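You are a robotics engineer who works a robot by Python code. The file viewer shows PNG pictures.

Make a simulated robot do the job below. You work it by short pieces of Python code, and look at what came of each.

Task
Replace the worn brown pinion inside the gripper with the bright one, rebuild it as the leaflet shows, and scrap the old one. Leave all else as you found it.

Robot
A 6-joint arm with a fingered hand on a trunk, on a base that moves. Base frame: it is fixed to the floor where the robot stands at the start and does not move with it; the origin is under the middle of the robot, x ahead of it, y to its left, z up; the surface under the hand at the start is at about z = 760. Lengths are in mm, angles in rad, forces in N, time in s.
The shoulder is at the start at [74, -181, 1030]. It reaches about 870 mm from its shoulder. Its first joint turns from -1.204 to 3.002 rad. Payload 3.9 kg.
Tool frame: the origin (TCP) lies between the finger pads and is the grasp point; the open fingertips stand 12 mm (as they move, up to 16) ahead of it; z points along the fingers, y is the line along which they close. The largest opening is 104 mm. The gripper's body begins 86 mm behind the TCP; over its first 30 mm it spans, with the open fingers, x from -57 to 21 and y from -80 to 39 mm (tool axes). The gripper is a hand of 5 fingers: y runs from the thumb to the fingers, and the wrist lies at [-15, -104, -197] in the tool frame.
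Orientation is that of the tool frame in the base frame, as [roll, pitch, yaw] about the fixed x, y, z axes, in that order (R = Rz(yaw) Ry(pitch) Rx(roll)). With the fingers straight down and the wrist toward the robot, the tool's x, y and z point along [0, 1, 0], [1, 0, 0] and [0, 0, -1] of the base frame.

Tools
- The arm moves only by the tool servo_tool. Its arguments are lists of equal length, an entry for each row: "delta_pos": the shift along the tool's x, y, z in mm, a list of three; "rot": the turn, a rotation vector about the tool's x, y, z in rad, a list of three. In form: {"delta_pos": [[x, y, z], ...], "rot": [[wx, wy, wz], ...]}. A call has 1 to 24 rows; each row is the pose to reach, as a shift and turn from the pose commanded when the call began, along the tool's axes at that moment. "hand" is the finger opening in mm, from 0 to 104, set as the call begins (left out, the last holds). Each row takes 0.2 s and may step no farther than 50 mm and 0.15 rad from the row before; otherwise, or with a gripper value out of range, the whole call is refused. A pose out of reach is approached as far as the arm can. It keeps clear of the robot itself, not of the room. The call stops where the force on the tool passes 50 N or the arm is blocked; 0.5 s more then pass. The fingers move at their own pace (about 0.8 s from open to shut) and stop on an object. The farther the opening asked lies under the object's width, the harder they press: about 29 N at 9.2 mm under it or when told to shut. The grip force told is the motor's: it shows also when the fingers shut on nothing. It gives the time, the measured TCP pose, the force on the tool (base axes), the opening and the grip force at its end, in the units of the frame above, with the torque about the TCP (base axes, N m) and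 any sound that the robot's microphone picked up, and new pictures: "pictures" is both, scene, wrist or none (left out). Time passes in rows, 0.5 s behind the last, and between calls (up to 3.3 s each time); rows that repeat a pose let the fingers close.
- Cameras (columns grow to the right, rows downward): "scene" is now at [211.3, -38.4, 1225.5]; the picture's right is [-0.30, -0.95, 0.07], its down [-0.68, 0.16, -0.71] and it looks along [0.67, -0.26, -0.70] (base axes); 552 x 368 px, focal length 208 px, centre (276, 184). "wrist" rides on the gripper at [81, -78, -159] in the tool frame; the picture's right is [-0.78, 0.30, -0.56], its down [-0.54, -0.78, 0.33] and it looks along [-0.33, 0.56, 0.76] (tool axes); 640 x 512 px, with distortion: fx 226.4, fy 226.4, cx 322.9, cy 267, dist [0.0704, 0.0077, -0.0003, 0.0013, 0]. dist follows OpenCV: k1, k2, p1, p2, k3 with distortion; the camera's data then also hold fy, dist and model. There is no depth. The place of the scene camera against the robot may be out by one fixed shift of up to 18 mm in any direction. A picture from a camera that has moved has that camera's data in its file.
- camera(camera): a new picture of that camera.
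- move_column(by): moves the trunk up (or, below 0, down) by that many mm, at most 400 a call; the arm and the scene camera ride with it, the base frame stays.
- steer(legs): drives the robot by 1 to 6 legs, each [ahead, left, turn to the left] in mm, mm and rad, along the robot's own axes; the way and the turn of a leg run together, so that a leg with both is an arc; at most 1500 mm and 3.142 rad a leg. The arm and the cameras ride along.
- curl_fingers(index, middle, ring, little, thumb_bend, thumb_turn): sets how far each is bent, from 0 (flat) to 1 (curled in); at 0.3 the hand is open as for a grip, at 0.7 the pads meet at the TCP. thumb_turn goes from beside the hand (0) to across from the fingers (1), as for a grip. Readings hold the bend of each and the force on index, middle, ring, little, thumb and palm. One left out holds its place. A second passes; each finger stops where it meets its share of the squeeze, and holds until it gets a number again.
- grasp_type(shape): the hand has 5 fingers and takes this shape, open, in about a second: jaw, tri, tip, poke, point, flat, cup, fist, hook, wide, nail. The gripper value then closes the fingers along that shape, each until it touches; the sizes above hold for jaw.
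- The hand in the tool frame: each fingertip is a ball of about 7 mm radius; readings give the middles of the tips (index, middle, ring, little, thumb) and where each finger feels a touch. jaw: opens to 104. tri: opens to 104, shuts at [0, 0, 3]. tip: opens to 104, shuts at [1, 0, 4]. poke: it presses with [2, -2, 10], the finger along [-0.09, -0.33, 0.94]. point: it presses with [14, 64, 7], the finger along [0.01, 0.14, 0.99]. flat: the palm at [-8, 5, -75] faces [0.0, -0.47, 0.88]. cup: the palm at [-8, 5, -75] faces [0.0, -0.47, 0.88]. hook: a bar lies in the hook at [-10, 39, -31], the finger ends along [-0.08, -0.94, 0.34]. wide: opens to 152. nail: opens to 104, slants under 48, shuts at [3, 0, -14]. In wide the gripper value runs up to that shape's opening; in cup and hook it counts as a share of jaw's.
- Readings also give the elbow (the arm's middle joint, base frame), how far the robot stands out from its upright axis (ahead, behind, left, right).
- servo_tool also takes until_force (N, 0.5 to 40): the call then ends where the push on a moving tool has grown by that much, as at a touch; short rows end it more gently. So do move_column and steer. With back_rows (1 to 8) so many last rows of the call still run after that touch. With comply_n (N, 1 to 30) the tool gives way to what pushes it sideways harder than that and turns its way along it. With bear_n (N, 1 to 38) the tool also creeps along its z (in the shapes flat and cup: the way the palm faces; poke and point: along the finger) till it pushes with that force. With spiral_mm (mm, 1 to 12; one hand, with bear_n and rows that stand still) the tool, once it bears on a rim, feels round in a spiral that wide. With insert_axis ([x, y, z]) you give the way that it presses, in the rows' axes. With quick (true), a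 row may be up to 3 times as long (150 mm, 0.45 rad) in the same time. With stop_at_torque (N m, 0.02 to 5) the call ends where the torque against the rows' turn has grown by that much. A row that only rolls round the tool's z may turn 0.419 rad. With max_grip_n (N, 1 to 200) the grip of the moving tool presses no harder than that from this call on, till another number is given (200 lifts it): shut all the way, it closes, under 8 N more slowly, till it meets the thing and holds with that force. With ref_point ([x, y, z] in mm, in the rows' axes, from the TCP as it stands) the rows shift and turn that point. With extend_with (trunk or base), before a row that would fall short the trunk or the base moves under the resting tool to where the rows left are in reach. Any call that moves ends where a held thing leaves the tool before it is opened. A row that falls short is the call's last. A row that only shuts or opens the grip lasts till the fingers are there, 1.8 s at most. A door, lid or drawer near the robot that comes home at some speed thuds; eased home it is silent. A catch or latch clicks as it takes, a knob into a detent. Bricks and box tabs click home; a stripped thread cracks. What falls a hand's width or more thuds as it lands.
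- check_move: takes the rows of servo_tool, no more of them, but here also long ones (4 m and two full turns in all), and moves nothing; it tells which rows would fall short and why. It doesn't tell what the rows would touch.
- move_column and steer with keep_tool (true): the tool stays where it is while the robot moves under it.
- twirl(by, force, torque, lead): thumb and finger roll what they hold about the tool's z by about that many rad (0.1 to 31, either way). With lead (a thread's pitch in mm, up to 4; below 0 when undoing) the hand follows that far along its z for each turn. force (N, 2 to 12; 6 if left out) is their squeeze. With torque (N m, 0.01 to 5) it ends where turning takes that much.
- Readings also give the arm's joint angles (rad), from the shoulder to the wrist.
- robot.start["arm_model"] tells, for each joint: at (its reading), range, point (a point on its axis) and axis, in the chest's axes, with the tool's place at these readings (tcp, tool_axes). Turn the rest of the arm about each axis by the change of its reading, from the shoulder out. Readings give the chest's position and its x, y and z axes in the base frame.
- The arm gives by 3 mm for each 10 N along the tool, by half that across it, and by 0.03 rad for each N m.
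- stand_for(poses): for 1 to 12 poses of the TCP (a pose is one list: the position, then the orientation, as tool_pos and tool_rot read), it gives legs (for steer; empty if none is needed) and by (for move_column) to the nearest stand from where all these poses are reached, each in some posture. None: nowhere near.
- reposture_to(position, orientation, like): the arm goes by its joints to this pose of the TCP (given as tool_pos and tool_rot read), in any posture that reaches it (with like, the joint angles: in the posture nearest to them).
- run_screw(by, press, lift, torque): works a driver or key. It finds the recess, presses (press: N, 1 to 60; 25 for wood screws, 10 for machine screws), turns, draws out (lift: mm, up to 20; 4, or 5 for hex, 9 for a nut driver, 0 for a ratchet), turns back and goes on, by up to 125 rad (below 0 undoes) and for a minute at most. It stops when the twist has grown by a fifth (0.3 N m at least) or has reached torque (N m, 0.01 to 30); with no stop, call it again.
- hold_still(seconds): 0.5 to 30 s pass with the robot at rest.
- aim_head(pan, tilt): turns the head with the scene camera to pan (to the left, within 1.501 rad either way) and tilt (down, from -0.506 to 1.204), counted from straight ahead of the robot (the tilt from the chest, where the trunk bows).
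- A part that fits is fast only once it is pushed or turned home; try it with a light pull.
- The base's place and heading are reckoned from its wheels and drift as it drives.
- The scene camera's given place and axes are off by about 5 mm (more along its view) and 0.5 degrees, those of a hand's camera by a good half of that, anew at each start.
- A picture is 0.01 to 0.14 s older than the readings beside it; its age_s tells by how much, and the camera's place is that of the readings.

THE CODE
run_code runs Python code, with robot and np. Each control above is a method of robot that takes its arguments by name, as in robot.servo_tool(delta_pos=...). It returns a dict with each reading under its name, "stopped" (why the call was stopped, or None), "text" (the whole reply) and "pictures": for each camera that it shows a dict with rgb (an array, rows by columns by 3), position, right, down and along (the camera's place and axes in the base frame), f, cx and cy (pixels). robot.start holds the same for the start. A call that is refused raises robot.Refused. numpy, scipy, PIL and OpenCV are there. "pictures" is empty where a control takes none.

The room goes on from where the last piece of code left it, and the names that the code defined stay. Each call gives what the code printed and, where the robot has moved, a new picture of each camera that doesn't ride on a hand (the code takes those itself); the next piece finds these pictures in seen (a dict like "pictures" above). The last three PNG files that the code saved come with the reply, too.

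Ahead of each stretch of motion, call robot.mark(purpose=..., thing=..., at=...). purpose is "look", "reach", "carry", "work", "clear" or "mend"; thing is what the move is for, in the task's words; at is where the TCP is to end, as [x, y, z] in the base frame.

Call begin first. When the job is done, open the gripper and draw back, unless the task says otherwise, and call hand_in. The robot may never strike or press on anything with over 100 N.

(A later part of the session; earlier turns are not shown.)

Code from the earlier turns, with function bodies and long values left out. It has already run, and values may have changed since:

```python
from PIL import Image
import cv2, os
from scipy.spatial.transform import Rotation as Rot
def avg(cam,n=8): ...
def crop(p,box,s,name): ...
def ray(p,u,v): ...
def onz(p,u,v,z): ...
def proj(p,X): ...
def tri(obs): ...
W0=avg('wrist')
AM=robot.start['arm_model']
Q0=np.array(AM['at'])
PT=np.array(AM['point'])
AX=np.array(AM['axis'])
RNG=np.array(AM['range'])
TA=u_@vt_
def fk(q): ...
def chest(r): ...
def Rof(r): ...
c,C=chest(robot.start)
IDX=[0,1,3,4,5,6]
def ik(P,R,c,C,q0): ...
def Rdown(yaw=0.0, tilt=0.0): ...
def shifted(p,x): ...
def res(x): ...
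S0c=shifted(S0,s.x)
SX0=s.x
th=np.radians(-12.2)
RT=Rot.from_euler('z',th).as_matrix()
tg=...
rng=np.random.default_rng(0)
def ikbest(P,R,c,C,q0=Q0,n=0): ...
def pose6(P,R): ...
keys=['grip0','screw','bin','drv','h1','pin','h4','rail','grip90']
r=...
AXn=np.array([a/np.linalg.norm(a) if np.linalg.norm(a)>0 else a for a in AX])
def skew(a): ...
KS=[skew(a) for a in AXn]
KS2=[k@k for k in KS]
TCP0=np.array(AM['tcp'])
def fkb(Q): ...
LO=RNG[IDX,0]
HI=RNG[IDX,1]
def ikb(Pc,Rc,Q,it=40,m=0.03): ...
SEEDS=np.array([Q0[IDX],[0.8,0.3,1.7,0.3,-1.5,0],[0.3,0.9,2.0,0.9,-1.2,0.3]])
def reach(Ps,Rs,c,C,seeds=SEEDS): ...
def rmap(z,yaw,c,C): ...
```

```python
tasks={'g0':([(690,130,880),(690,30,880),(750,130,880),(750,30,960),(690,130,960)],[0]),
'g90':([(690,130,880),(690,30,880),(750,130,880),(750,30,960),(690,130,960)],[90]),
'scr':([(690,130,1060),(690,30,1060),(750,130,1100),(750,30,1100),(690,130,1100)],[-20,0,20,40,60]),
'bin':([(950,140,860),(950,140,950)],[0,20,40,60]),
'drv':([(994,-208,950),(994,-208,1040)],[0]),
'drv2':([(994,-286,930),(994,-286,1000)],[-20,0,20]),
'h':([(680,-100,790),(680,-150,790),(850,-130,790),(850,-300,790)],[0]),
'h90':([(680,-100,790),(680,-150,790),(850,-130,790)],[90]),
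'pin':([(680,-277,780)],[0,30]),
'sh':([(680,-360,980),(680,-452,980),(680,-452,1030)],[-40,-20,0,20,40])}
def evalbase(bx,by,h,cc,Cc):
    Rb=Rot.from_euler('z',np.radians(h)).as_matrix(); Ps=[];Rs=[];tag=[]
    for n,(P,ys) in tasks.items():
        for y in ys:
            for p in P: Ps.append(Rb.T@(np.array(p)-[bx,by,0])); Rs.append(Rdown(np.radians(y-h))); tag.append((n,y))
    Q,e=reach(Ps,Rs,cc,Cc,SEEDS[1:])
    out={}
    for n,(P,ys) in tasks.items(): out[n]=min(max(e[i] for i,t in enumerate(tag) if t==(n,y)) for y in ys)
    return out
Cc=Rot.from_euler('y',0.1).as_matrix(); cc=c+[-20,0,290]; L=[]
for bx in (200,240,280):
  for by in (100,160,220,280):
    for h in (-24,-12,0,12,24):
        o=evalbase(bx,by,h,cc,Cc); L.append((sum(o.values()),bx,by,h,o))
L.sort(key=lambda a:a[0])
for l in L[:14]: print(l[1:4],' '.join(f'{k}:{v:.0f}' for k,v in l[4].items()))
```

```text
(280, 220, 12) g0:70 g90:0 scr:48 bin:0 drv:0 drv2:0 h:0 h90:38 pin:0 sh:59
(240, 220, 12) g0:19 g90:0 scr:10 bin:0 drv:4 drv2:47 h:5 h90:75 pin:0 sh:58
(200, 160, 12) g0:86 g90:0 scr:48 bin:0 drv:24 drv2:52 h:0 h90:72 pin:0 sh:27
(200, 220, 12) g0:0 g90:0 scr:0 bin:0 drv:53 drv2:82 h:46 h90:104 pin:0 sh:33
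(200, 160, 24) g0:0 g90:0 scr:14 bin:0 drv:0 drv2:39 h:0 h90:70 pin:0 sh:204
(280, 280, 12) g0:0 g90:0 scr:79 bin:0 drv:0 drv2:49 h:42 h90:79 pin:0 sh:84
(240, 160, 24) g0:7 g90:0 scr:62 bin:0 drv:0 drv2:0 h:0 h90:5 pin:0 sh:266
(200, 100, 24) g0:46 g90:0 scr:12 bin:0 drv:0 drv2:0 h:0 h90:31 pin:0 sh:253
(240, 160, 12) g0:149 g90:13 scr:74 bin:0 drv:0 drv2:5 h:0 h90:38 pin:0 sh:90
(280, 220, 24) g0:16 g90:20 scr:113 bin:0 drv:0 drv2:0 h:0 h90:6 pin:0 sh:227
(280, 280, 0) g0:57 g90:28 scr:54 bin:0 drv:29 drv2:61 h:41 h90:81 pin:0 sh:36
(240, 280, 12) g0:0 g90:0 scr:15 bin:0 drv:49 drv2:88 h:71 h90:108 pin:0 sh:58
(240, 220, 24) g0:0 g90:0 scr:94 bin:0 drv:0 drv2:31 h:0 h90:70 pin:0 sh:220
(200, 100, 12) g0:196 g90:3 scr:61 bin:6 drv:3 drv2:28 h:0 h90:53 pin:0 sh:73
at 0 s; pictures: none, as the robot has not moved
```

```python
Cc=Rot.from_euler('y',0.1).as_matrix(); cc=c+[-20,0,300]
for z in (1000,1080):
    ys_=[-60,-30,0,30,60,90]
    ms=[rmap(z,y,cc,Cc) for y in ys_]
    print('z',z,ys_,' cols y=200..-800')
    for i,x in enumerate(ms[0][1]): print(x,' | '.join(m[0][i] for m in ms))
```

```text
z 1000 [-60, -30, 0, 30, 60, 90]  cols y=200..-800
900 ..................... | ..................... | ..................... | ..................... | ..................... | .....................
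850 ..................... | ..................... | ..................... | ..................... | ..................... | .....................
800 ..................... | ..................... | ..................... | ..................... | ..................... | .....................
750 ..................... | .....########........ | ....########......... | ....######........... | ..................... | .....................
700 ......########....... | ......#########...... | .....#########....... | ....#########........ | ...#######........... | .....................
650 .......#########..... | .......##########.... | ......##########..... | .....#########....... | ....########......... | ...######............
600 ........##########... | .......###########... | .......##########.... | .....##########...... | ....##########....... | ...#########.........
550 ........###########.. | ........###########.. | .......###########... | ......##########..... | .....##########...... | ....#................
500 .........###########. | ........###########.. | .......###########... | ......###########.... | .....###########..... | ..........##.........
450 .........###########. | .........#####...###. | ........#####....##.. | .......######.####... | .......##########.... | .........#####.......
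400 .........#####.....## | .........###.......## | ........###.......##. | .......###.......#... | .......#####..###.... | ........########.....
350 ..........###.......# | .........#..........# | ...................#. | ..................#.. | ................##... | ........########.....
300 ..........#.......... | ..................... | ..................... | ..................#.. | ....#............#... | ................#....
z 1080 [-60, -30, 0, 30, 60, 90]  cols y=200..-800
900 ..................... | ..................... | ..................... | ..................... | ..................... | .....................
850 ..................... | ..................... | ..................... | ..................... | ..................... | .....................
800 ..................... | ..................... | ..................... | ..................... | ..................... | .....................
750 ........###.......... | ......#######........ | .....########........ | ...########.......... | ..................... | .....................
700 .......########...... | ......#########...... | ......#########...... | ....#########........ | ...#######........... | .....................
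650 .......##########.... | .......##########.... | ......##########..... | .....##########...... | ....#########........ | ...#######...........
600 ........##########... | ........##########... | .......##########.... | ......##########..... | ....##########....... | ...#.................
550 ........###########.. | ........###########.. | .......###########... | ......###########.... | ........#######...... | .....................
500 .........###########. | ........############. | ........###########.. | ........##########... | ........########..... | .....................
450 .........#.#####..### | .........####......#. | ........###.......#.. | ........###.....##... | ........#########.... | ..........###........
400 ............#.......# | .........#..........# | ...................#. | .......#.........##.. | ........##.....###... | ........#######......
350 ..................... | ..................... | ..................... | ..................#.. | .................#... | ........##.....#.....
300 ..................... | ..................... | ..................... | ..................... | ..................... | .....................
at 0 s; pictures: none, as the robot has not moved
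```

```python
SEEDS=np.array([[0.8,0.3,1.7,0.3,-1.5,0],[0.3,0.9,2.0,0.9,-1.2,0.3],[0.3,1.3,1.6,1.3,-1.2,0.6]])
tasks={'g0':([(690,130,880),(690,30,880),(750,130,880),(750,30,960),(690,130,960)],[0],[300]),
'g90':([(690,130,880),(690,30,880),(750,130,880),(750,30,960),(690,130,960)],[90],[300]),
'scr':([(690,130,1060),(690,30,1060),(750,130,1100),(690,30,1100),(690,130,1100)],[20,40,60],[300]),
'bin':([(950,140,860),(950,140,950)],[0,20],[300,150]),
'drv':([(994,-208,950),(994,-208,1040)],[0],[300,150]),
'h':([(680,-100,790),(680,-150,790),(850,-130,790)],[0],[300,150]),
'h90':([(680,-100,790),(680,-150,790)],[90],[300,150]),
'r90':([(850,-130,790)],[90],[300,150]),
'pin':([(680,-277,780)],[0],[300]),
'sh':([(680,-360,980),(680,-360,1030),(680,-498,980),(680,-498,1030)],[-50,-25,0,25],[300])}
def evalbase(bx,by,h):
    Rb=Rot.from_euler('z',np.radians(h)).as_matrix(); out={n:1e3 for n in tasks}
    for dz,pitch,dx in((300,0.1,-20),(150,0.17,-10)):
        Ps=[];Rs=[];tag=[]
        for n,(P,ys,dzs) in tasks.items():
            if dz not in dzs: continue
            for y in ys:
                for p in P: Ps.append(Rb.T@(np.array(p)-[bx,by,0])); Rs.append(Rdown(np.radians(y-h))); tag.append((n,y))
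        Q,e=reach(Ps,Rs,c+[dx,0,dz],Rot.from_euler('y',pitch).as_matrix(),SEEDS)
        for n,y in set(tag): out[n]=min(out[n],max(e[i] for i,t in enumerate(tag) if t==(n,y)))
    return out
L=[]
for bx in (170,200,230):
  for by in (150,190,230,270):
    for h in (0,6,12,18):
        o=evalbase(bx,by,h); L.append((sum(v for k,v in o.items() if k!='r90'),bx,by,h,o))
L.sort(key=lambda a:a[0])
for l in L[:14]: print(l[1:4],' '.join(f'{k}:{v:.0f}' for k,v in l[4].items()))
```

```text
(170, 230, 6) g0:0 g90:0 scr:0 bin:0 drv:63 h:0 h90:0 r90:74 pin:0 sh:0
(170, 270, 6) g0:0 g90:0 scr:6 bin:0 drv:83 h:0 h90:0 r90:97 pin:0 sh:8
(170, 190, 18) g0:0 g90:0 scr:0 bin:0 drv:32 h:0 h90:0 r90:37 pin:0 sh:74
(200, 270, 0) g0:12 g90:16 scr:15 bin:0 drv:64 h:0 h90:0 r90:75 pin:0 sh:0
(200, 230, 12) g0:0 g90:0 scr:0 bin:0 drv:26 h:0 h90:0 r90:36 pin:0 sh:83
(170, 150, 18) g0:0 g90:0 scr:0 bin:0 drv:4 h:0 h90:0 r90:10 pin:0 sh:114
(200, 270, 6) g0:0 g90:0 scr:0 bin:0 drv:57 h:0 h90:0 r90:71 pin:0 sh:69
(170, 190, 6) g0:63 g90:0 scr:21 bin:0 drv:46 h:0 h90:0 r90:56 pin:0 sh:0
(170, 270, 0) g0:0 g90:5 scr:0 bin:0 drv:88 h:0 h90:0 r90:101 pin:0 sh:37
(170, 150, 12) g0:60 g90:0 scr:18 bin:0 drv:20 h:0 h90:0 r90:29 pin:0 sh:34
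(230, 270, 0) g0:35 g90:23 scr:31 bin:0 drv:38 h:0 h90:0 r90:54 pin:0 sh:5
(230, 230, 12) g0:0 g90:0 scr:12 bin:0 drv:0 h:0 h90:0 r90:0 pin:0 sh:121
(200, 190, 12) g0:27 g90:0 scr:9 bin:0 drv:0 h:0 h90:0 r90:8 pin:0 sh:97
(230, 270, 6) g0:0 g90:0 scr:6 bin:0 drv:25 h:0 h90:0 r90:42 pin:0 sh:105
at 0 s; pictures: none, as the robot has not moved
```

```python
robot.mark(purpose="reach",thing="gripper",at=[683,-366,938])
r=robot.steer(legs=[[220,203,-0.108]]); print(r['text'])
S1=avg('scene'); W1=avg('wrist')
Image.fromarray(S1['rgb']).resize((552*3,368*3),Image.BICUBIC).save('a.png')
Image.fromarray(W1['rgb']).resize((1280,1024),Image.BICUBIC).save('b.png')
```

```text
time_s: 2.5
tool_pos: [682.9, -366.7, 938.2]
tool_rot: [-3.141, -0.002, 1.468]
force: [-0.2, -0.8, 0.5]
moment: [0.01, 0.03, 0.0]
grip_width: 103.8
grasp_force: 0.1
shape: jaw
bend: [0.3, 0.3, 0.3, 0.3, 0.3, 0.97]
finger forces: [0.0, 0.0, 0.1, 0.1, 0.0, 0.0]
fingertips: [[5.8, 57.8, 3.3], [-11.4, 58.9, 3.5], [-27.9, 58.8, 0.2], [-43.6, 57.4, -19.3], [-0.2, -59.1, 2.1]]
joint angles: [0.674, 1.419, 0.0, 1.845, 1.365, -1.403, 0.274]
elbow: [296.0, -330.8, 998.2]
trunk travel left (down, up): [-150.0, 307.0]
robot x, y, heading: [228.6, 186.4, -0.109]
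stands out: [587.0, 323.0, 296.0, 578.0]
chest position: [264.3, 179.8, 1039.1]
chest axes: [[0.9643, -0.0995, -0.2453], [0.1037, 0.9946, 0.004], [0.2436, -0.0293, 0.9694]]
head pan, tilt: [-0.312, 0.539]
at 2 s; pictures: scene, a.png, b.png
```

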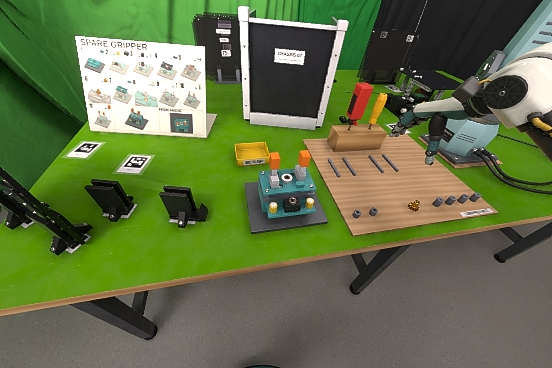

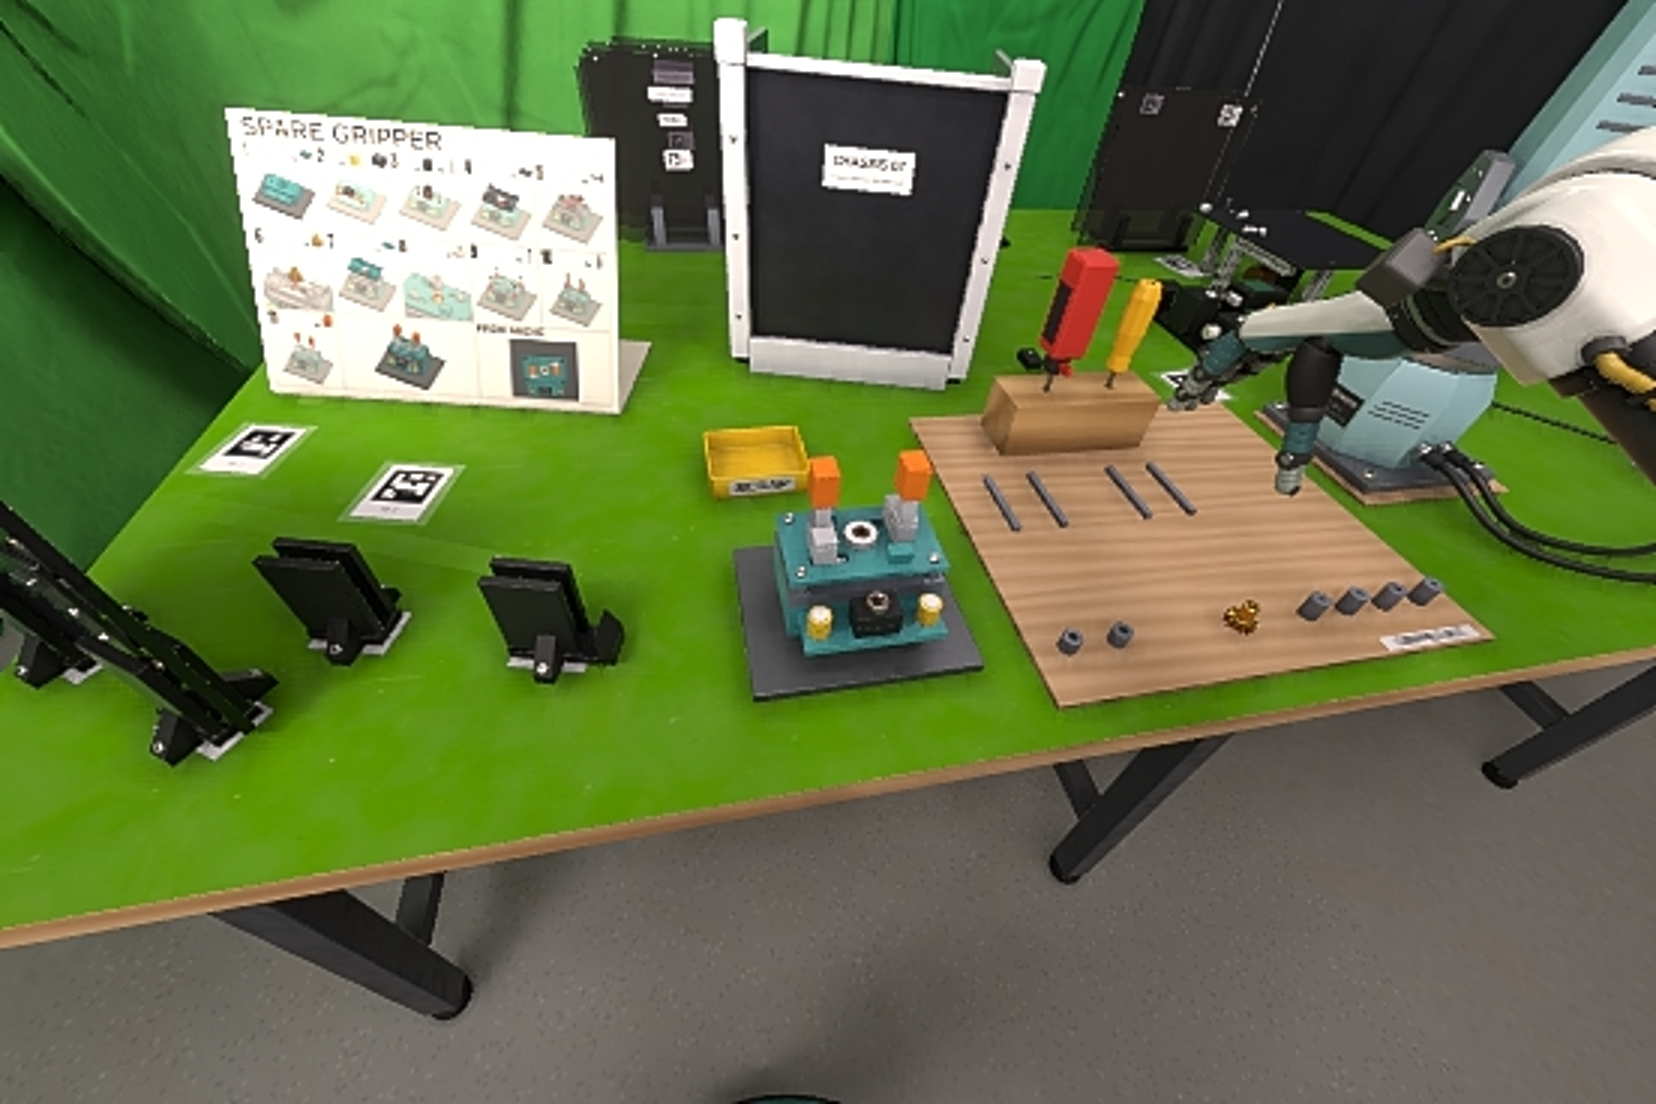

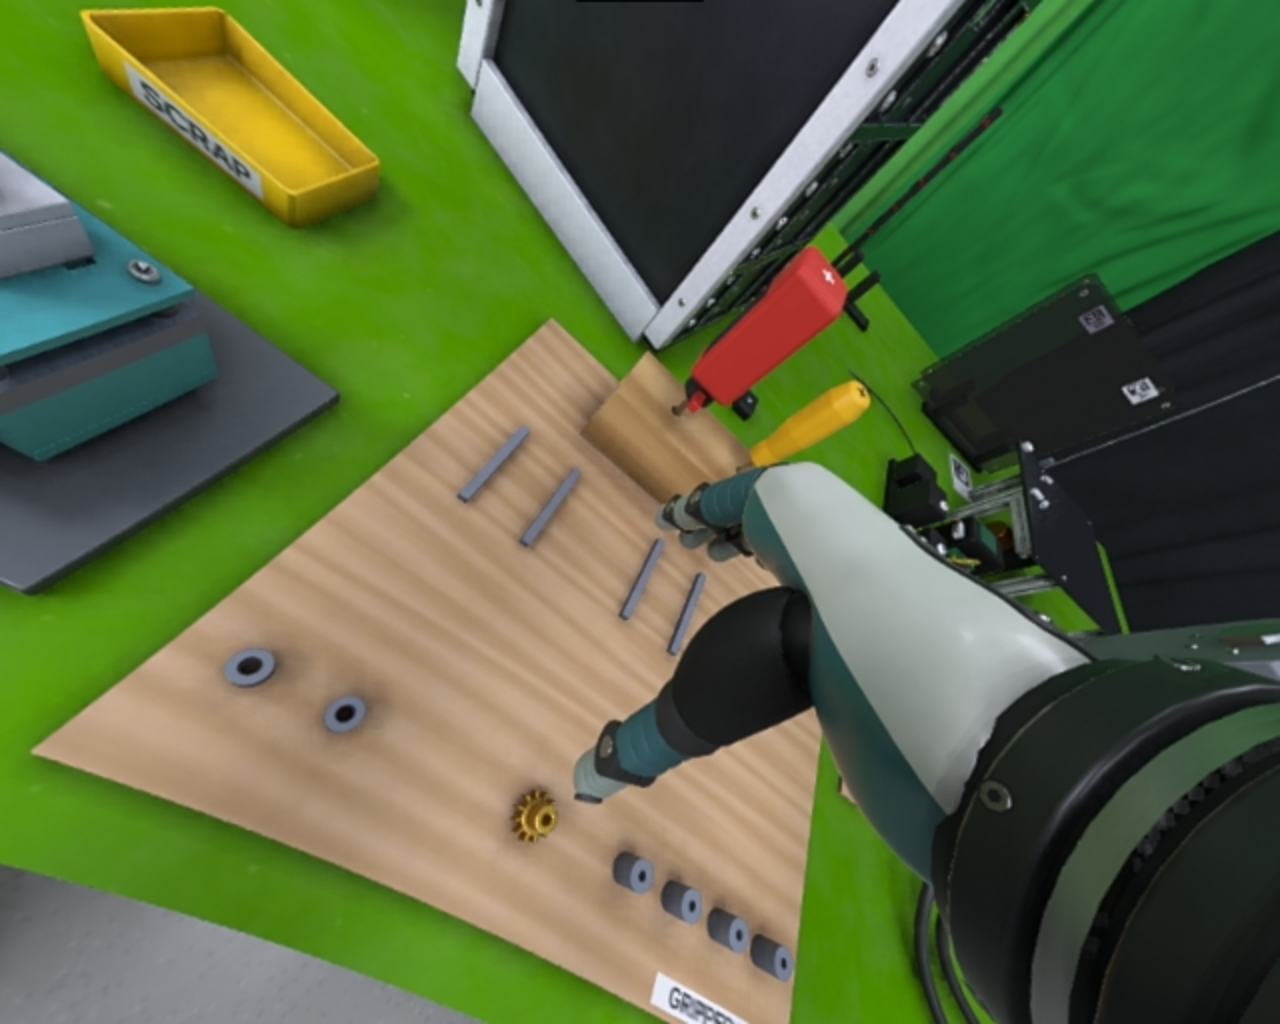

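```python
crop(S1,(70,30,215,145),10,'a.png')
crop(S1,(235,140,335,240),12,'b.png')
crop(W1,(320,110,450,240),9,'c.png')
```

```text
at 2 s; pictures: a.png, b.png, c.png
```

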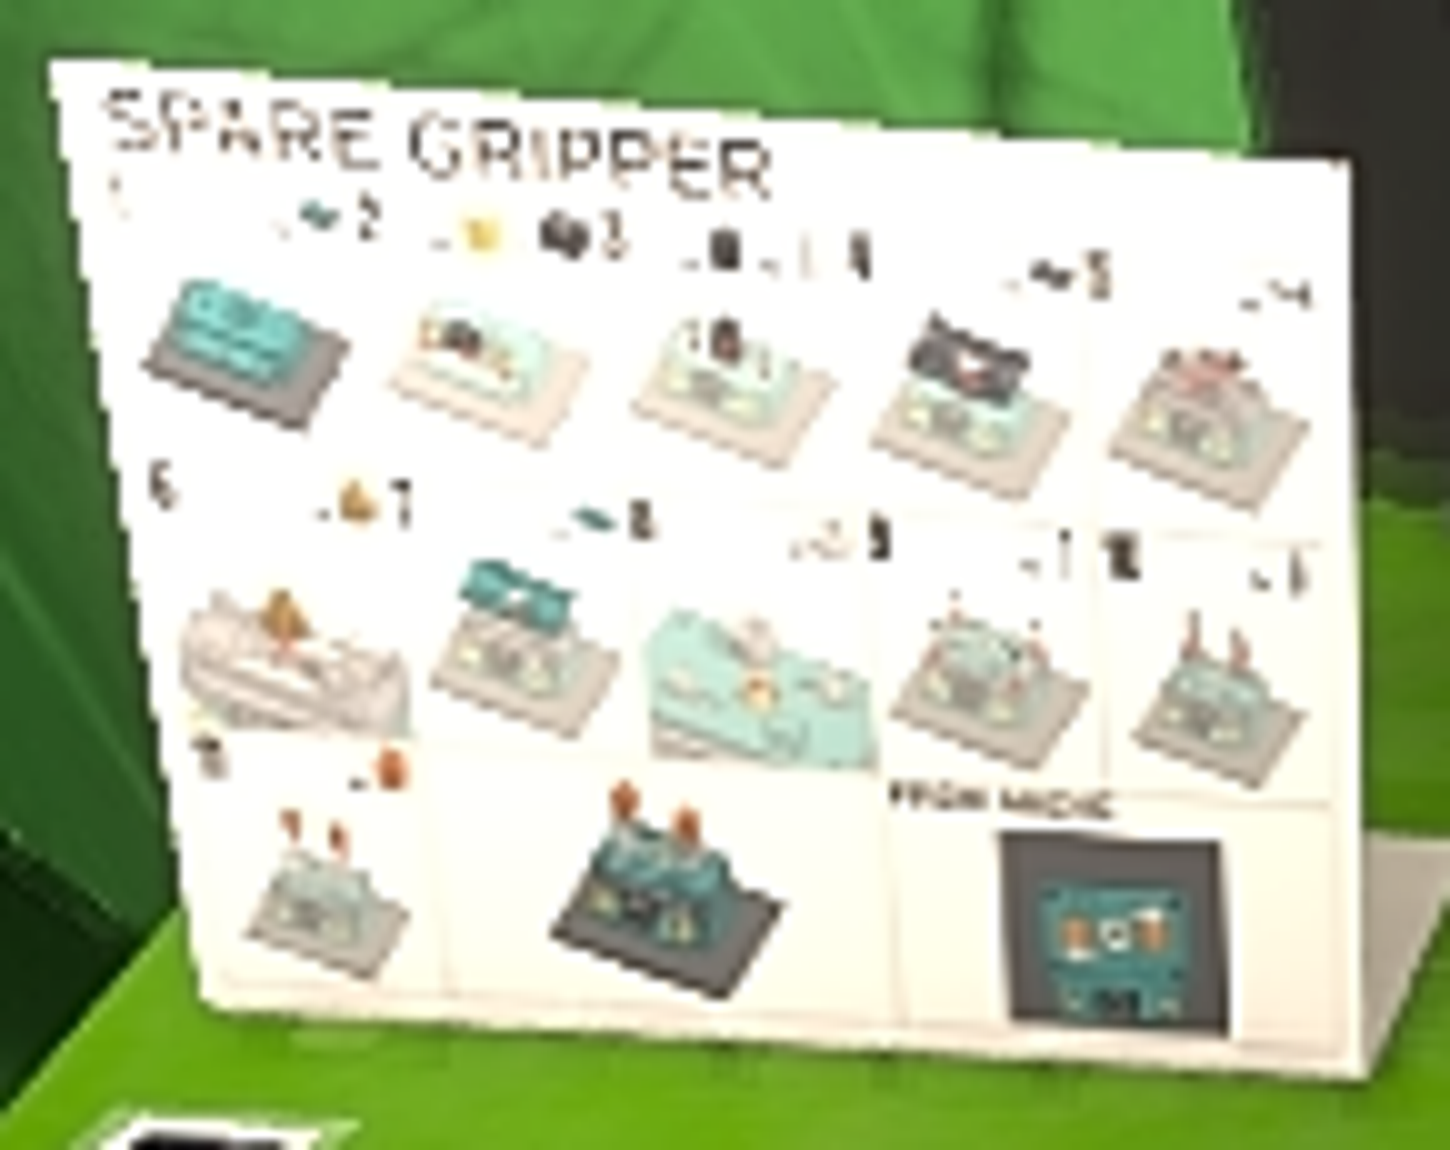

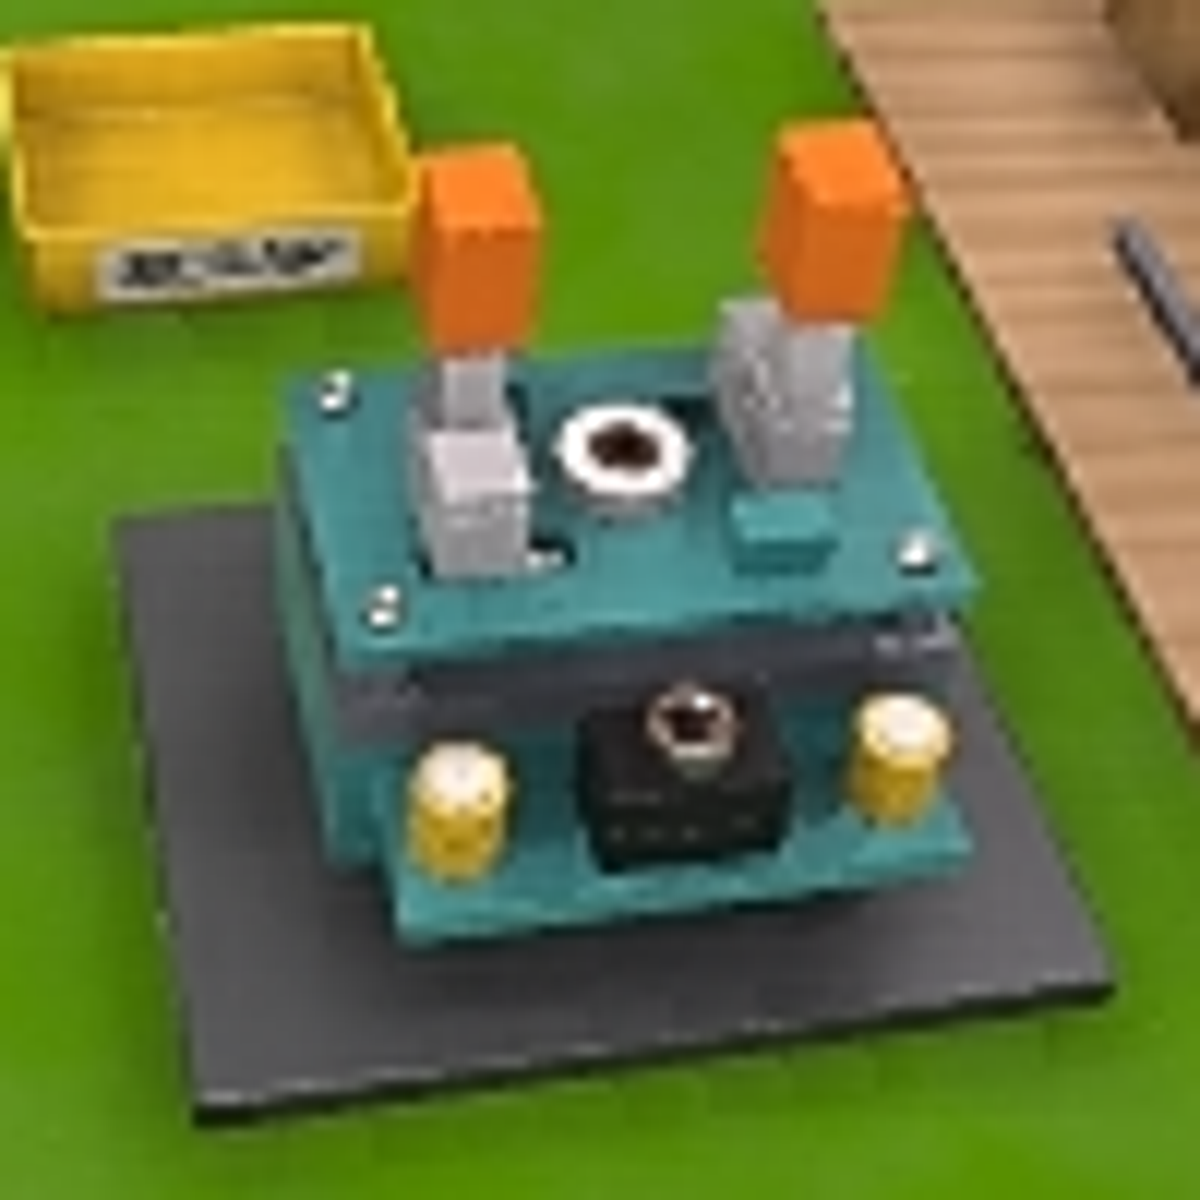

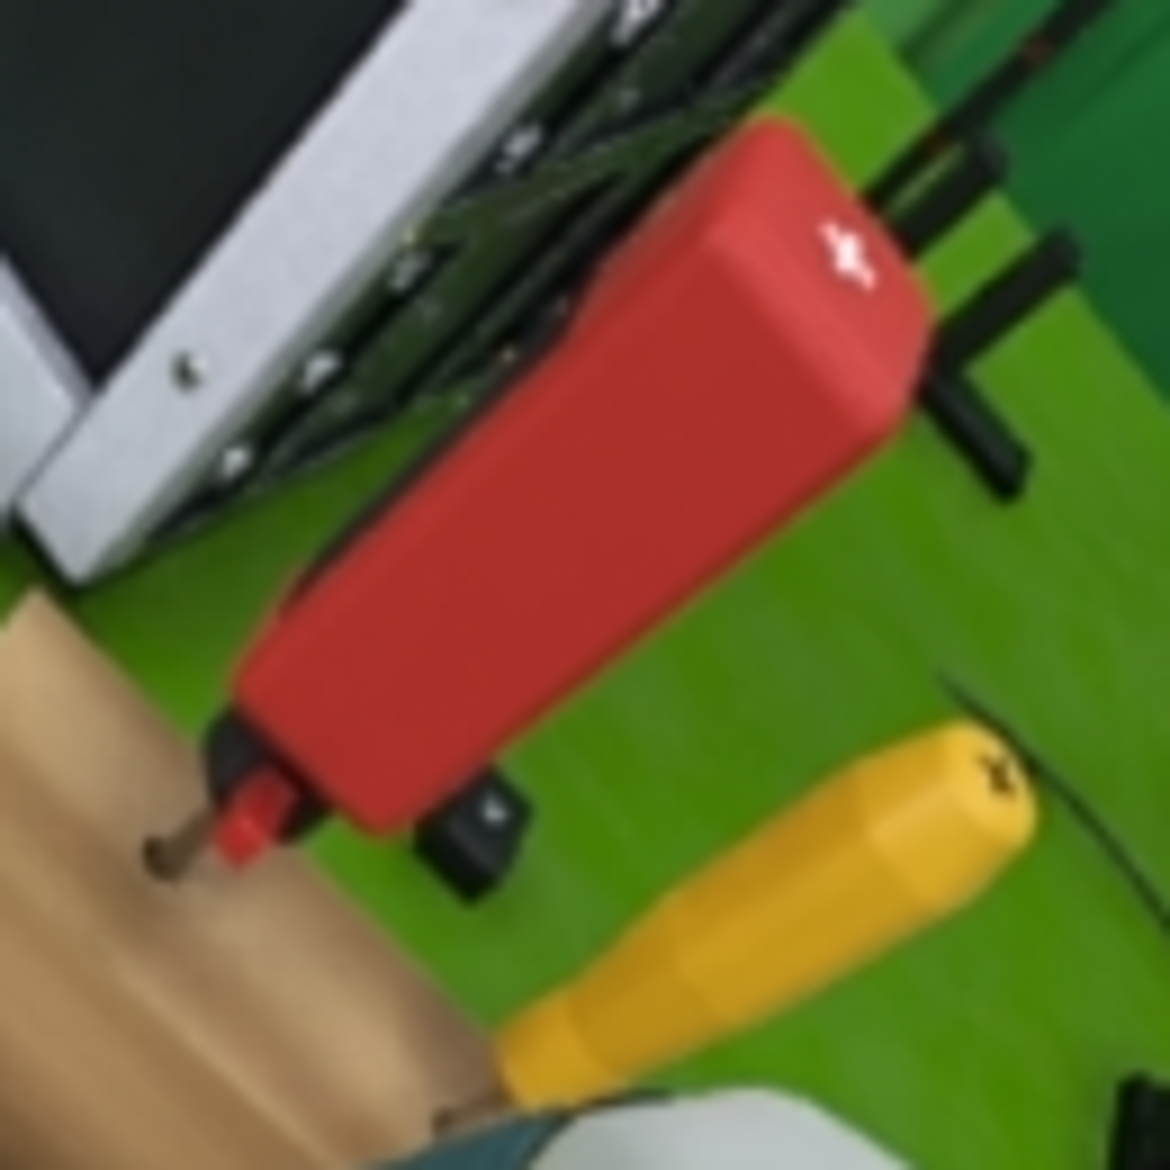

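```python
LOG=[]
def pos(r=None): return np.array((r or last)['tool_pos'],float)
def brief(r):
    global last
    last=r
    ks=['stopped','tool_pos','tool_rot','force','moment','grip_width','grasp_force','finger forces']
    print(' | '.join(f'{k}: {r.get(k)}' for k in ks))
    known=set(robot.start.keys())
    ex={k:v for k,v in r.items() if k not in known}
    if ex: print('   extra:',ex)
    return r
robot.mark(purpose="look",thing="leaflet",at=[683,-367,1088])
r=brief(robot.move_column(by=150)); print(r['text'])
S2=avg('scene'); W2=avg('wrist')
def sc(p,r,x=SX0):
    Rh=Rot.from_euler('z',r['robot x, y, heading'][2]).as_matrix()
    return shifted(p,np.r_[Rh@x[:3],Rh@x[3:]])
S1c=sc(S1,r); S2c=sc(S2,r)
for n,a,b in [('TL',(240,65),(226,109)),('TR',(545,99),(615,139)),('BR',(545,337),(621,413)),('BL',(264,305),(271,392))]:
    print(n,tri([(S0c,a[0]/3-.5,a[1]/3-.5),(S1c,b[0]/3-.5,b[1]/3-.5)]))
Image.fromarray(W2['rgb']).resize((1280,1024),Image.BICUBIC).save('b.png')
```

```text
stopped: None | tool_pos: [683.6, -366.4, 1085.2] | tool_rot: [-3.137, -0.007, 1.466] | force: [-0.4, -0.3, 0.1] | moment: [0.0, -0.01, 0.02] | grip_width: 103.8 | grasp_force: 0.1 | finger forces: [0.0, 0.0, 0.0, 0.1, 0.0, 0.1]
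time_s: 4.9
tool_pos: [683.6, -366.4, 1085.2]
tool_rot: [-3.137, -0.007, 1.466]
force: [-0.4, -0.3, 0.1]
moment: [0.0, -0.01, 0.02]
grip_width: 103.8
grasp_force: 0.1
shape: jaw
bend: [0.3, 0.3, 0.3, 0.3, 0.3, 0.97]
finger forces: [0.0, 0.0, 0.0, 0.1, 0.0, 0.1]
fingertips: [[5.8, 57.8, 3.3], [-11.4, 58.9, 3.5], [-27.9, 58.8, 0.2], [-43.6, 57.4, -19.3], [-0.2, -59.1, 2.1]]
joint angles: [0.824, 0.96, 0.0, 1.662, 0.972, -1.738, 0.079]
elbow: [358.6, -282.7, 1074.9]
trunk travel left (down, up): [-300.0, 157.0]
robot x, y, heading: [228.5, 186.4, -0.109]
stands out: [587.0, 323.0, 296.0, 568.0]
chest position: [216.6, 183.4, 1195.3]
chest axes: [[0.9923, -0.1033, -0.0677], [0.1038, 0.9946, 0.0041], [0.0669, -0.0111, 0.9977]]
head pan, tilt: [-0.312, 0.539]
TL (array([1516.11362863,  404.5282413 , 1012.36543355]), [2.44, 2.44])
TR (array([ 1.30060343e+03, -1.23928024e+00,  1.01801223e+03]), [0.21, 0.21])
BR (array([1151.38905983,   62.41877369,  755.88255831]), [1.63, 1.63])
BL (array([1332.39617139,  457.3303635 ,  751.98494061]), [1.71, 1.71])
at 5 s; pictures: scene, b.png
```

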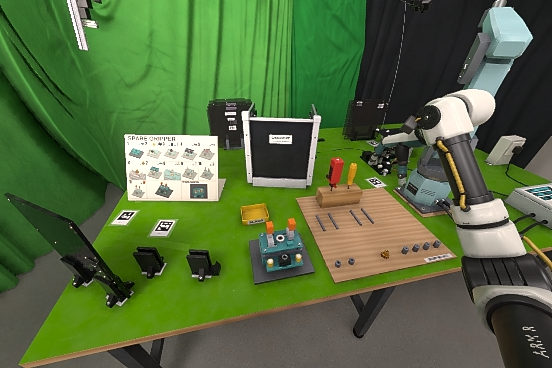

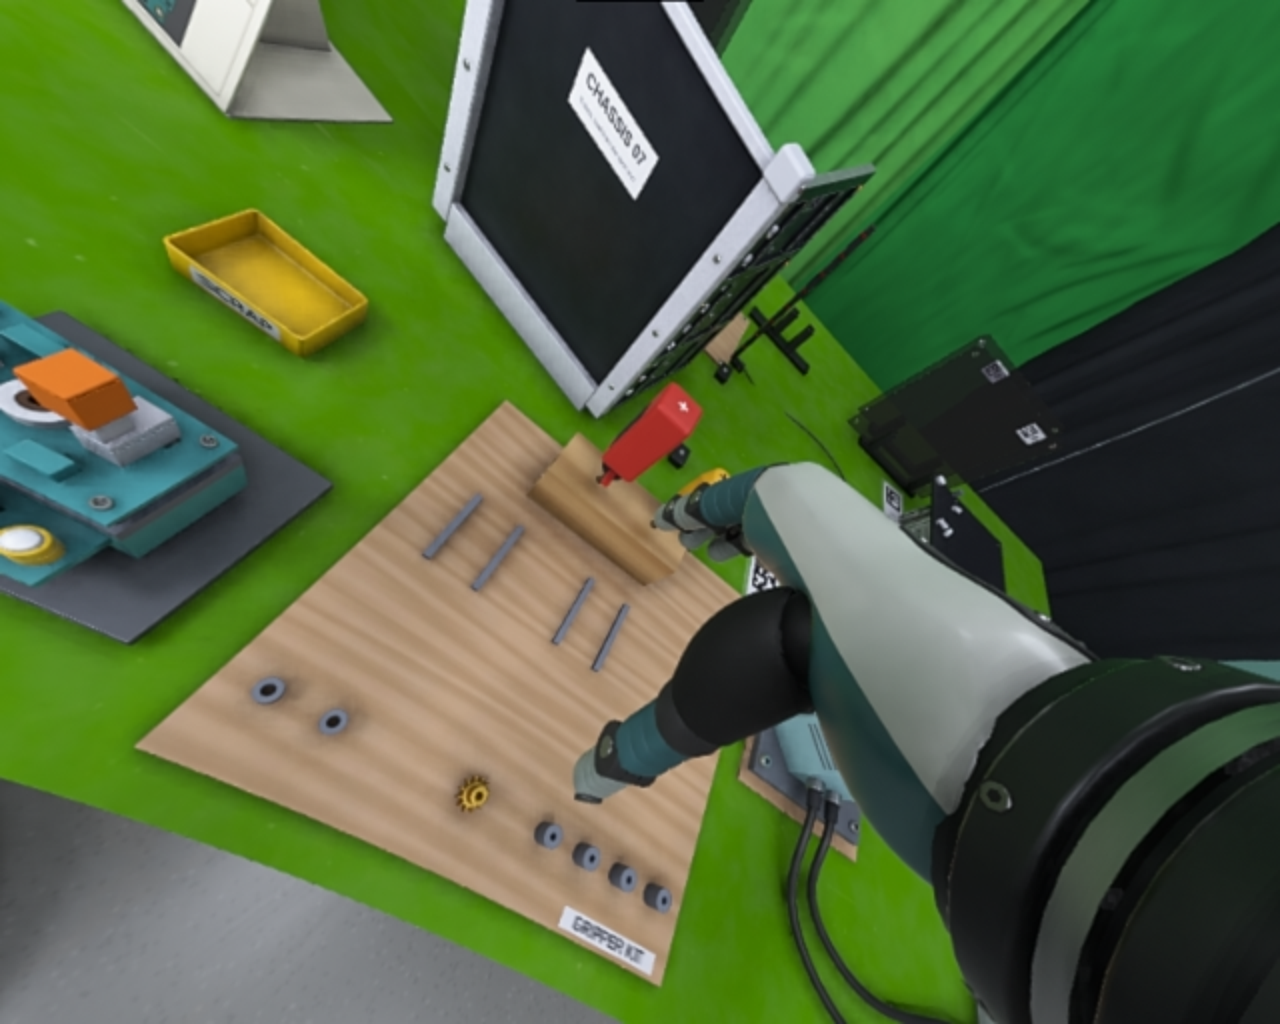

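```python
from matplotlib.path import Path as MPath
```

```text
Traceback (most recent call last):
  File "code14", line 2, in <module>
    from matplotlib.path import Path as MPath
ModuleNotFoundError: No module named 'matplotlib'
at 5 s; pictures: none, as the robot has not moved
```

```python
R0=Rof(robot.start); w0=robot.start['pictures']['wrist']
CAMt=R0.T@(w0['position']-pos(robot.start)); CAMR=R0.T@np.c_[w0['right'],w0['down'],w0['along']]
print(CAMt,CAMR.round(3))
def fakecam(P,R):
    p={k:w0[k] for k in('f','fy','cx','cy','dist')}; M=R@CAMR
    p.update(position=P+R@CAMt,right=M[:,0],down=M[:,1],along=M[:,2]); return p
hm=np.zeros((512,640),np.uint8)
cv2.fillPoly(hm,[(np.array([(575,800),(575,760),(610,720),(670,685),(700,620),(745,595),(680,545),(655,515),(700,485),(790,460),(830,470),(960,570),(1090,655),(1280,660),(1280,1024),(960,1024),(935,880),(850,830),(812,705),(640,785)])/2).astype(np.int32)],1)
hm=cv2.dilate(hm,np.ones((15,15),np.uint8))
TL,TR,BR,BL=map(np.array,[(1510,402,1012),(1320,-2,1015),(1151,62,760),(1332,457,760)])
G=np.array([BL+(BR-BL)*a+(TL-BL)*b for b in(0,.25,.5,.75,0.9) for a in np.linspace(0,1,6)])
c2,C2=chest(last)
N=150000
Q=rng.uniform([0.8,-0.36,0.15,-1.5,-1.9,-1.5],[1.9,0.2,1.0,1.5,0.2,1.5],(N,6))
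p,R,pts,_=fkb(Q); P=p@C2.T+c2; Rw=C2@R
cam=P+Rw@CAMt; M=Rw@CAMR
ok=(P[:,2]>960)&(P[:,0]<1080)
X=np.einsum('nji,ngj->ngi',M,G[None]-cam[:,None])
x=X[...,0]/X[...,2]; y=X[...,1]/X[...,2]; r2=x*x+y*y; f=1+.0704*r2+.0077*r2*r2
u=322.9+226.4*x*f; v=267+226.4*y*f
ok&=(X[...,2]>0).all(1)&(u>8).all(1)&(u<632).all(1)&(v>8).all(1)&(v<504).all(1)
ii=np.where(ok)[0]; ii=[i for i in ii if not hm[v[i].astype(int),u[i].astype(int)].any()]
def score(i):
    U=np.stack([u[i],v[i]],1).reshape(5,6,2); a=U[:-1,1:]-U[:-1,:-1]; b=U[1:,:-1]-U[:-1,:-1]
    return np.log(np.abs(a[...,0]*b[...,1]-a[...,1]*b[...,0]))[:3].mean()
ii.sort(key=lambda i:-score(i))
Rn=Rof(last)
for i in ii[:12]: print(round(np.exp(score(i)/2),1),P[i].round(),cam[i].round(),Rot.from_matrix(Rw[i]@Rn.T).as_rotvec().round(2),Q[i].round(2),np.c_[u[i],v[i]][[0,5,29,24]].round().tolist())
```

```text
[  81.0992963   -76.89908487 -160.55031886] [[-0.776 -0.536 -0.334]
 [ 0.298 -0.777  0.555]
 [-0.556  0.331  0.762]]
57.4 [1072.  110. 1059.] [ 888.  174. 1052.] [-0.67 -0.78  0.57] [ 1.33 -0.27  0.19 -1.43 -0.06  0.61] [[43.0, 79.0], [15.0, 412.0], [279.0, 328.0], [245.0, 146.0]]
56.5 [1069.  109. 1021.] [881. 155. 994.] [-0.56 -0.98  0.57] [ 1.22 -0.3   0.3  -0.38  0.14 -0.38] [[29.0, 130.0], [26.0, 476.0], [292.0, 344.0], [229.0, 177.0]]
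55.7 [1070.   86.  994.] [886. 139. 955.] [-0.74 -0.94  0.59] [ 1.17 -0.29  0.5   0.53 -0.02 -1.47] [[57.0, 49.0], [31.0, 389.0], [290.0, 320.0], [250.0, 146.0]]
55.0 [1076.   20. 1016.] [ 893.   89. 1029.] [-0.59 -0.7   0.55] [ 1.39 -0.21  0.17 -0.15 -0.13 -0.58] [[49.0, 8.0], [70.0, 316.0], [301.0, 273.0], [255.0, 91.0]]
55.0 [1071.  142. 1070.] [ 882.  193. 1066.] [-0.57 -0.83  0.6 ] [ 1.36 -0.33  0.19 -0.99 -0.04  0.24] [[57.0, 148.0], [23.0, 478.0], [284.0, 357.0], [241.0, 181.0]]
54.8 [1063.   76. 1018.] [ 880.  145. 1023.] [-0.48 -0.83  0.45] [ 1.17 -0.28  0.46 -0.58 -0.1  -0.07] [[13.0, 97.0], [93.0, 403.0], [301.0, 302.0], [225.0, 133.0]]
54.6 [1066.  112. 1144.] [ 888.  188. 1174.] [-0.53 -0.64  0.5 ] [ 1.59 -0.36  0.15 -0.49 -0.42 -0.12] [[15.0, 121.0], [38.0, 413.0], [263.0, 325.0], [218.0, 144.0]]
54.5 [1039.   60. 1040.] [ 887.  167. 1102.] [-0.47 -0.45  0.32] [ 1.31 -0.33  0.46 -0.6  -0.65  0.01] [[28.0, 15.0], [158.0, 314.0], [317.0, 250.0], [241.0, 32.0]]
53.4 [1068.  113. 1113.] [ 888.  182. 1147.] [-0.36 -0.73  0.43] [ 1.4  -0.34  0.42 -0.34 -0.4  -0.15] [[11.0, 180.0], [84.0, 461.0], [286.0, 333.0], [207.0, 166.0]]
53.3 [1060.   61. 1046.] [ 876.  125. 1059.] [-0.46 -0.8   0.49] [ 1.17 -0.27  0.69 -0.06 -0.36 -0.59] [[21.0, 105.0], [72.0, 396.0], [291.0, 303.0], [223.0, 136.0]]
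53.2 [1039.   79. 1001.] [858. 129. 949.] [-0.81 -0.97  0.61] [ 0.94 -0.32  0.88  0.26 -0.14 -1.33] [[63.0, 43.0], [22.0, 360.0], [274.0, 315.0], [245.0, 148.0]]
53.2 [1049.  116. 1003.] [ 876.  206. 1018.] [-0.52 -0.74  0.36] [ 1.14 -0.32  0.38 -1.46 -0.21  0.81] [[31.0, 88.0], [148.0, 389.0], [315.0, 296.0], [237.0, 116.0]]
at 5 s; pictures: none, as the robot has not moved
```

```python
from scipy.spatial.transform import Slerp
def plan(wps,v=200.,w=0.55,blend=30.,P0=None,R0_=None,ease=True,nmin=1,nmax=24):
    """wps: list of (P,R); returns rows relative to the start pose"""
    P0=pos() if P0 is None else np.array(P0,float); Rs=Rof(last) if R0_ is None else R0_
    Ps=[P0]+[np.array(p,float) for p,_ in wps]; RR=[Rs]
    for _,R in wps: RR.append(RR[-1] if R is None else R)
    rot=Rot.from_matrix(np.array(RR))
    seg=[max(np.linalg.norm(Ps[i+1]-Ps[i])/v,(rot[i+1]*rot[i].inv()).magnitude()/w,1e-4) for i in range(len(wps))]
    T=np.r_[0,np.cumsum(seg)]; sl=Slerp(T,rot); Ps=np.array(Ps)
    def at(t):
        h=min(blend/v,t,T[-1]-t)
        ts=np.clip(t+np.linspace(-h,h,9),0,T[-1])
        return np.array([np.interp(ts,T,Ps[:,k]).mean() for k in range(3)]), sl(ts).mean().as_matrix()
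    n=max(nmin,int(np.ceil(T[-1]/0.2+(1 if ease and T[-1]>0.25 else 0))))
    n=min(n,nmax)
    sp=np.ones(n)
    if ease and n>=3: sp[0]=0.55; sp[-1]=0.45
    ts=np.cumsum(sp)/sp.sum()*T[-1]
    dp=[];dr=[];ab=[]
    for t in ts:
        p,R=at(min(t,T[-1])); ab.append((p,R))
        dp.append((Rs.T@(p-P0)).round(3).tolist()); dr.append(Rot.from_matrix(Rs.T@R).as_rotvec().round(5).tolist())
    return dp,dr,ab
def chk(wps,**k):
    dp,dr,ab=plan(wps,**k); r=robot.check_move(delta_pos=dp,rot=dr); print(len(dp),'rows:',r['text']); return r
def go(wps,v=200.,w=0.55,blend=30.,hold=0,P0=None,R0_=None,nmin=1,ease=True,**kw):
    dp,dr,ab=plan(wps,v,w,blend,P0,R0_,nmin=nmin,ease=ease,nmax=24-hold)
    dp+= [dp[-1]]*hold; dr+=[dr[-1]]*hold
    r=robot.servo_tool(delta_pos=dp,rot=dr,**kw); LOG.append(r['text']); return brief(r)
VIEWS={}
def snap(name,n=6,s=2,fn='w.png'):
    p=avg('wrist',n); p['tool']=(pos(),Rof(last)); p['base']=last['robot x, y, heading']; p['q']=last['joint angles']; p['tips']=last['fingertips']; VIEWS[name]=p
    if fn: Image.fromarray(p['rgb']).resize((640*s,512*s),Image.BICUBIC).save(fn)
    return p
for n_,p_ in(('W0',W0),('W1',W1),('W2',W2)): VIEWS[n_]=p_
W2['tool']=(pos(),Rof(last))
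q=np.array([[1.42,-0.30,0.30,-0.5,-0.3,-0.1]]); p,R,pts,_=fkb(q); PL=C2@p[0]+c2; RL=C2@R[0]
print(PL,Rot.from_matrix(RL@Rn.T).as_rotvec(),(pts[0]@C2.T+c2).round(),proj(fakecam(PL,RL),[BL,BR,TR,TL]).round())
Rm=Slerp([0,1],Rot.from_matrix([Rn,RL]))(0.5).as_matrix()
chk([((900,-160,1100),Rm),(PL,RL)],blend=80)
```

```text
[1076.1598902    75.82197761 1102.24929759] [-0.49827579 -0.72424998  0.43930941] [[ 243.   73. 1193.]
 [ 236.    3. 1193.]
 [ 559.   68. 1155.]
 [ 657.   88. 1134.]
 [ 866.   69. 1179.]
 [ 920.   72. 1169.]] [[-48.  89.]
 [ 19. 422.]
 [285. 310.]
 [216. 127.]]
16 rows: every row is in reach
fingertips at the last pose, as now bent (base frame): [[1115.0, 108.0, 1133.0], [1119.0, 94.0, 1142.0], [1118.0, 80.0, 1153.0], [1105.0, 72.0, 1172.0], [1035.0, 50.0, 1071.0]]
at 5 s; pictures: scene
```

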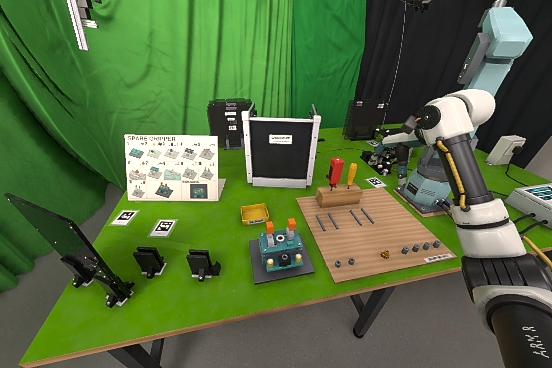

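```python
q=np.array([[1.40,-0.32,0.32,-0.5,-0.38,-0.15]]); p,R,pts,_=fkb(q); PL=C2@p[0]+c2; RL=C2@R[0]
best=None
for k in range(4000):
    qq=q+rng.normal(0,1,(1,6))*[0.03,0.01,0.03,0.2,0.1,0.2]
    p,R,_,_=fkb(qq); P_=C2@p[0]+c2; R_=C2@R[0]; U=proj(fakecam(P_,R_),G)
    if qq[0,1]<-0.34 or qq[0,2]<0.25 or U.min()<14 or U[:,1].max()>495 or hm[U[:,1].astype(int),U[:,0].astype(int)].any(): continue
    U=U.reshape(5,6,2); a=U[:-1,1:]-U[:-1,:-1]; b=U[1:,:-1]-U[:-1,:-1]; s_=np.log(np.abs(a[...,0]*b[...,1]-a[...,1]*b[...,0]))[:3].mean()
    if best is None or s_>best[0]: best=(s_,P_,R_,qq)
_,PL,RL,qq=best; print(np.exp(best[0]/2),PL,qq,proj(fakecam(PL,RL),[BL,BR,TR,TL]).round())
Rm=Slerp([0,1],Rot.from_matrix([Rn,RL]))(0.2).as_matrix(); Pm=np.array([800,-200,1090.])
print(proj(fakecam(Pm,Rm),[(719,-73,880),(660,-10,800),(650,-150,800),(790,-20,880)]).round())
chk([(Pm,Rm),(PL,RL)],blend=1)
robot.mark(purpose="look",thing="leaflet",at=PL.round().tolist())
go([(Pm,Rm)]); snap('g1',fn='a.png')
go([(PL,RL)]); p=snap('leaf',n=16,fn='b.png')
```

```text
59.413828404152575 [1069.23717953   86.9402885  1082.96895106] [[ 1.35371523 -0.33205974  0.34101489 -0.66589766 -0.31637908 -0.17231215]] [[ 23.  33.]
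 [ 14. 366.]
 [286. 308.]
 [255. 120.]]
[[  29.  382.]
 [-220.  467.]
 [  50.  494.]
 [  42.  284.]]
16 rows: every row is in reach
fingertips at the last pose, as now bent (base frame): [[1107.0, 125.0, 1106.0], [1112.0, 113.0, 1118.0], [1111.0, 102.0, 1131.0], [1099.0, 98.0, 1152.0], [1028.0, 53.0, 1058.0]]
stopped: None | tool_pos: [799.8, -200.8, 1092.7] | tool_rot: [2.999, 0.131, 1.564] | force: [0.4, -0.3, 0.2] | moment: [-0.02, -0.01, -0.01] | grip_width: 103.8 | grasp_force: 0.0 | finger forces: [0.0, 0.1, 0.1, 0.0, 0.0, 0.0]
   extra: {"joints allow a turn about the tool's z of": [1.745, -0.873]}
stopped: None | tool_pos: [1067.4, 90.1, 1084.2] | tool_rot: [2.483, 0.736, 1.788] | force: [-0.9, 0.6, -0.2] | moment: [0.01, -0.01, 0.0] | grip_width: 103.8 | grasp_force: 0.1 | finger forces: [0.0, 0.1, 0.0, 0.0, 0.0, 0.0]
   extra: {"joints allow a turn about the tool's z of": [0.0, -0.349]}
at 10 s; pictures: scene, a.png, b.png
```

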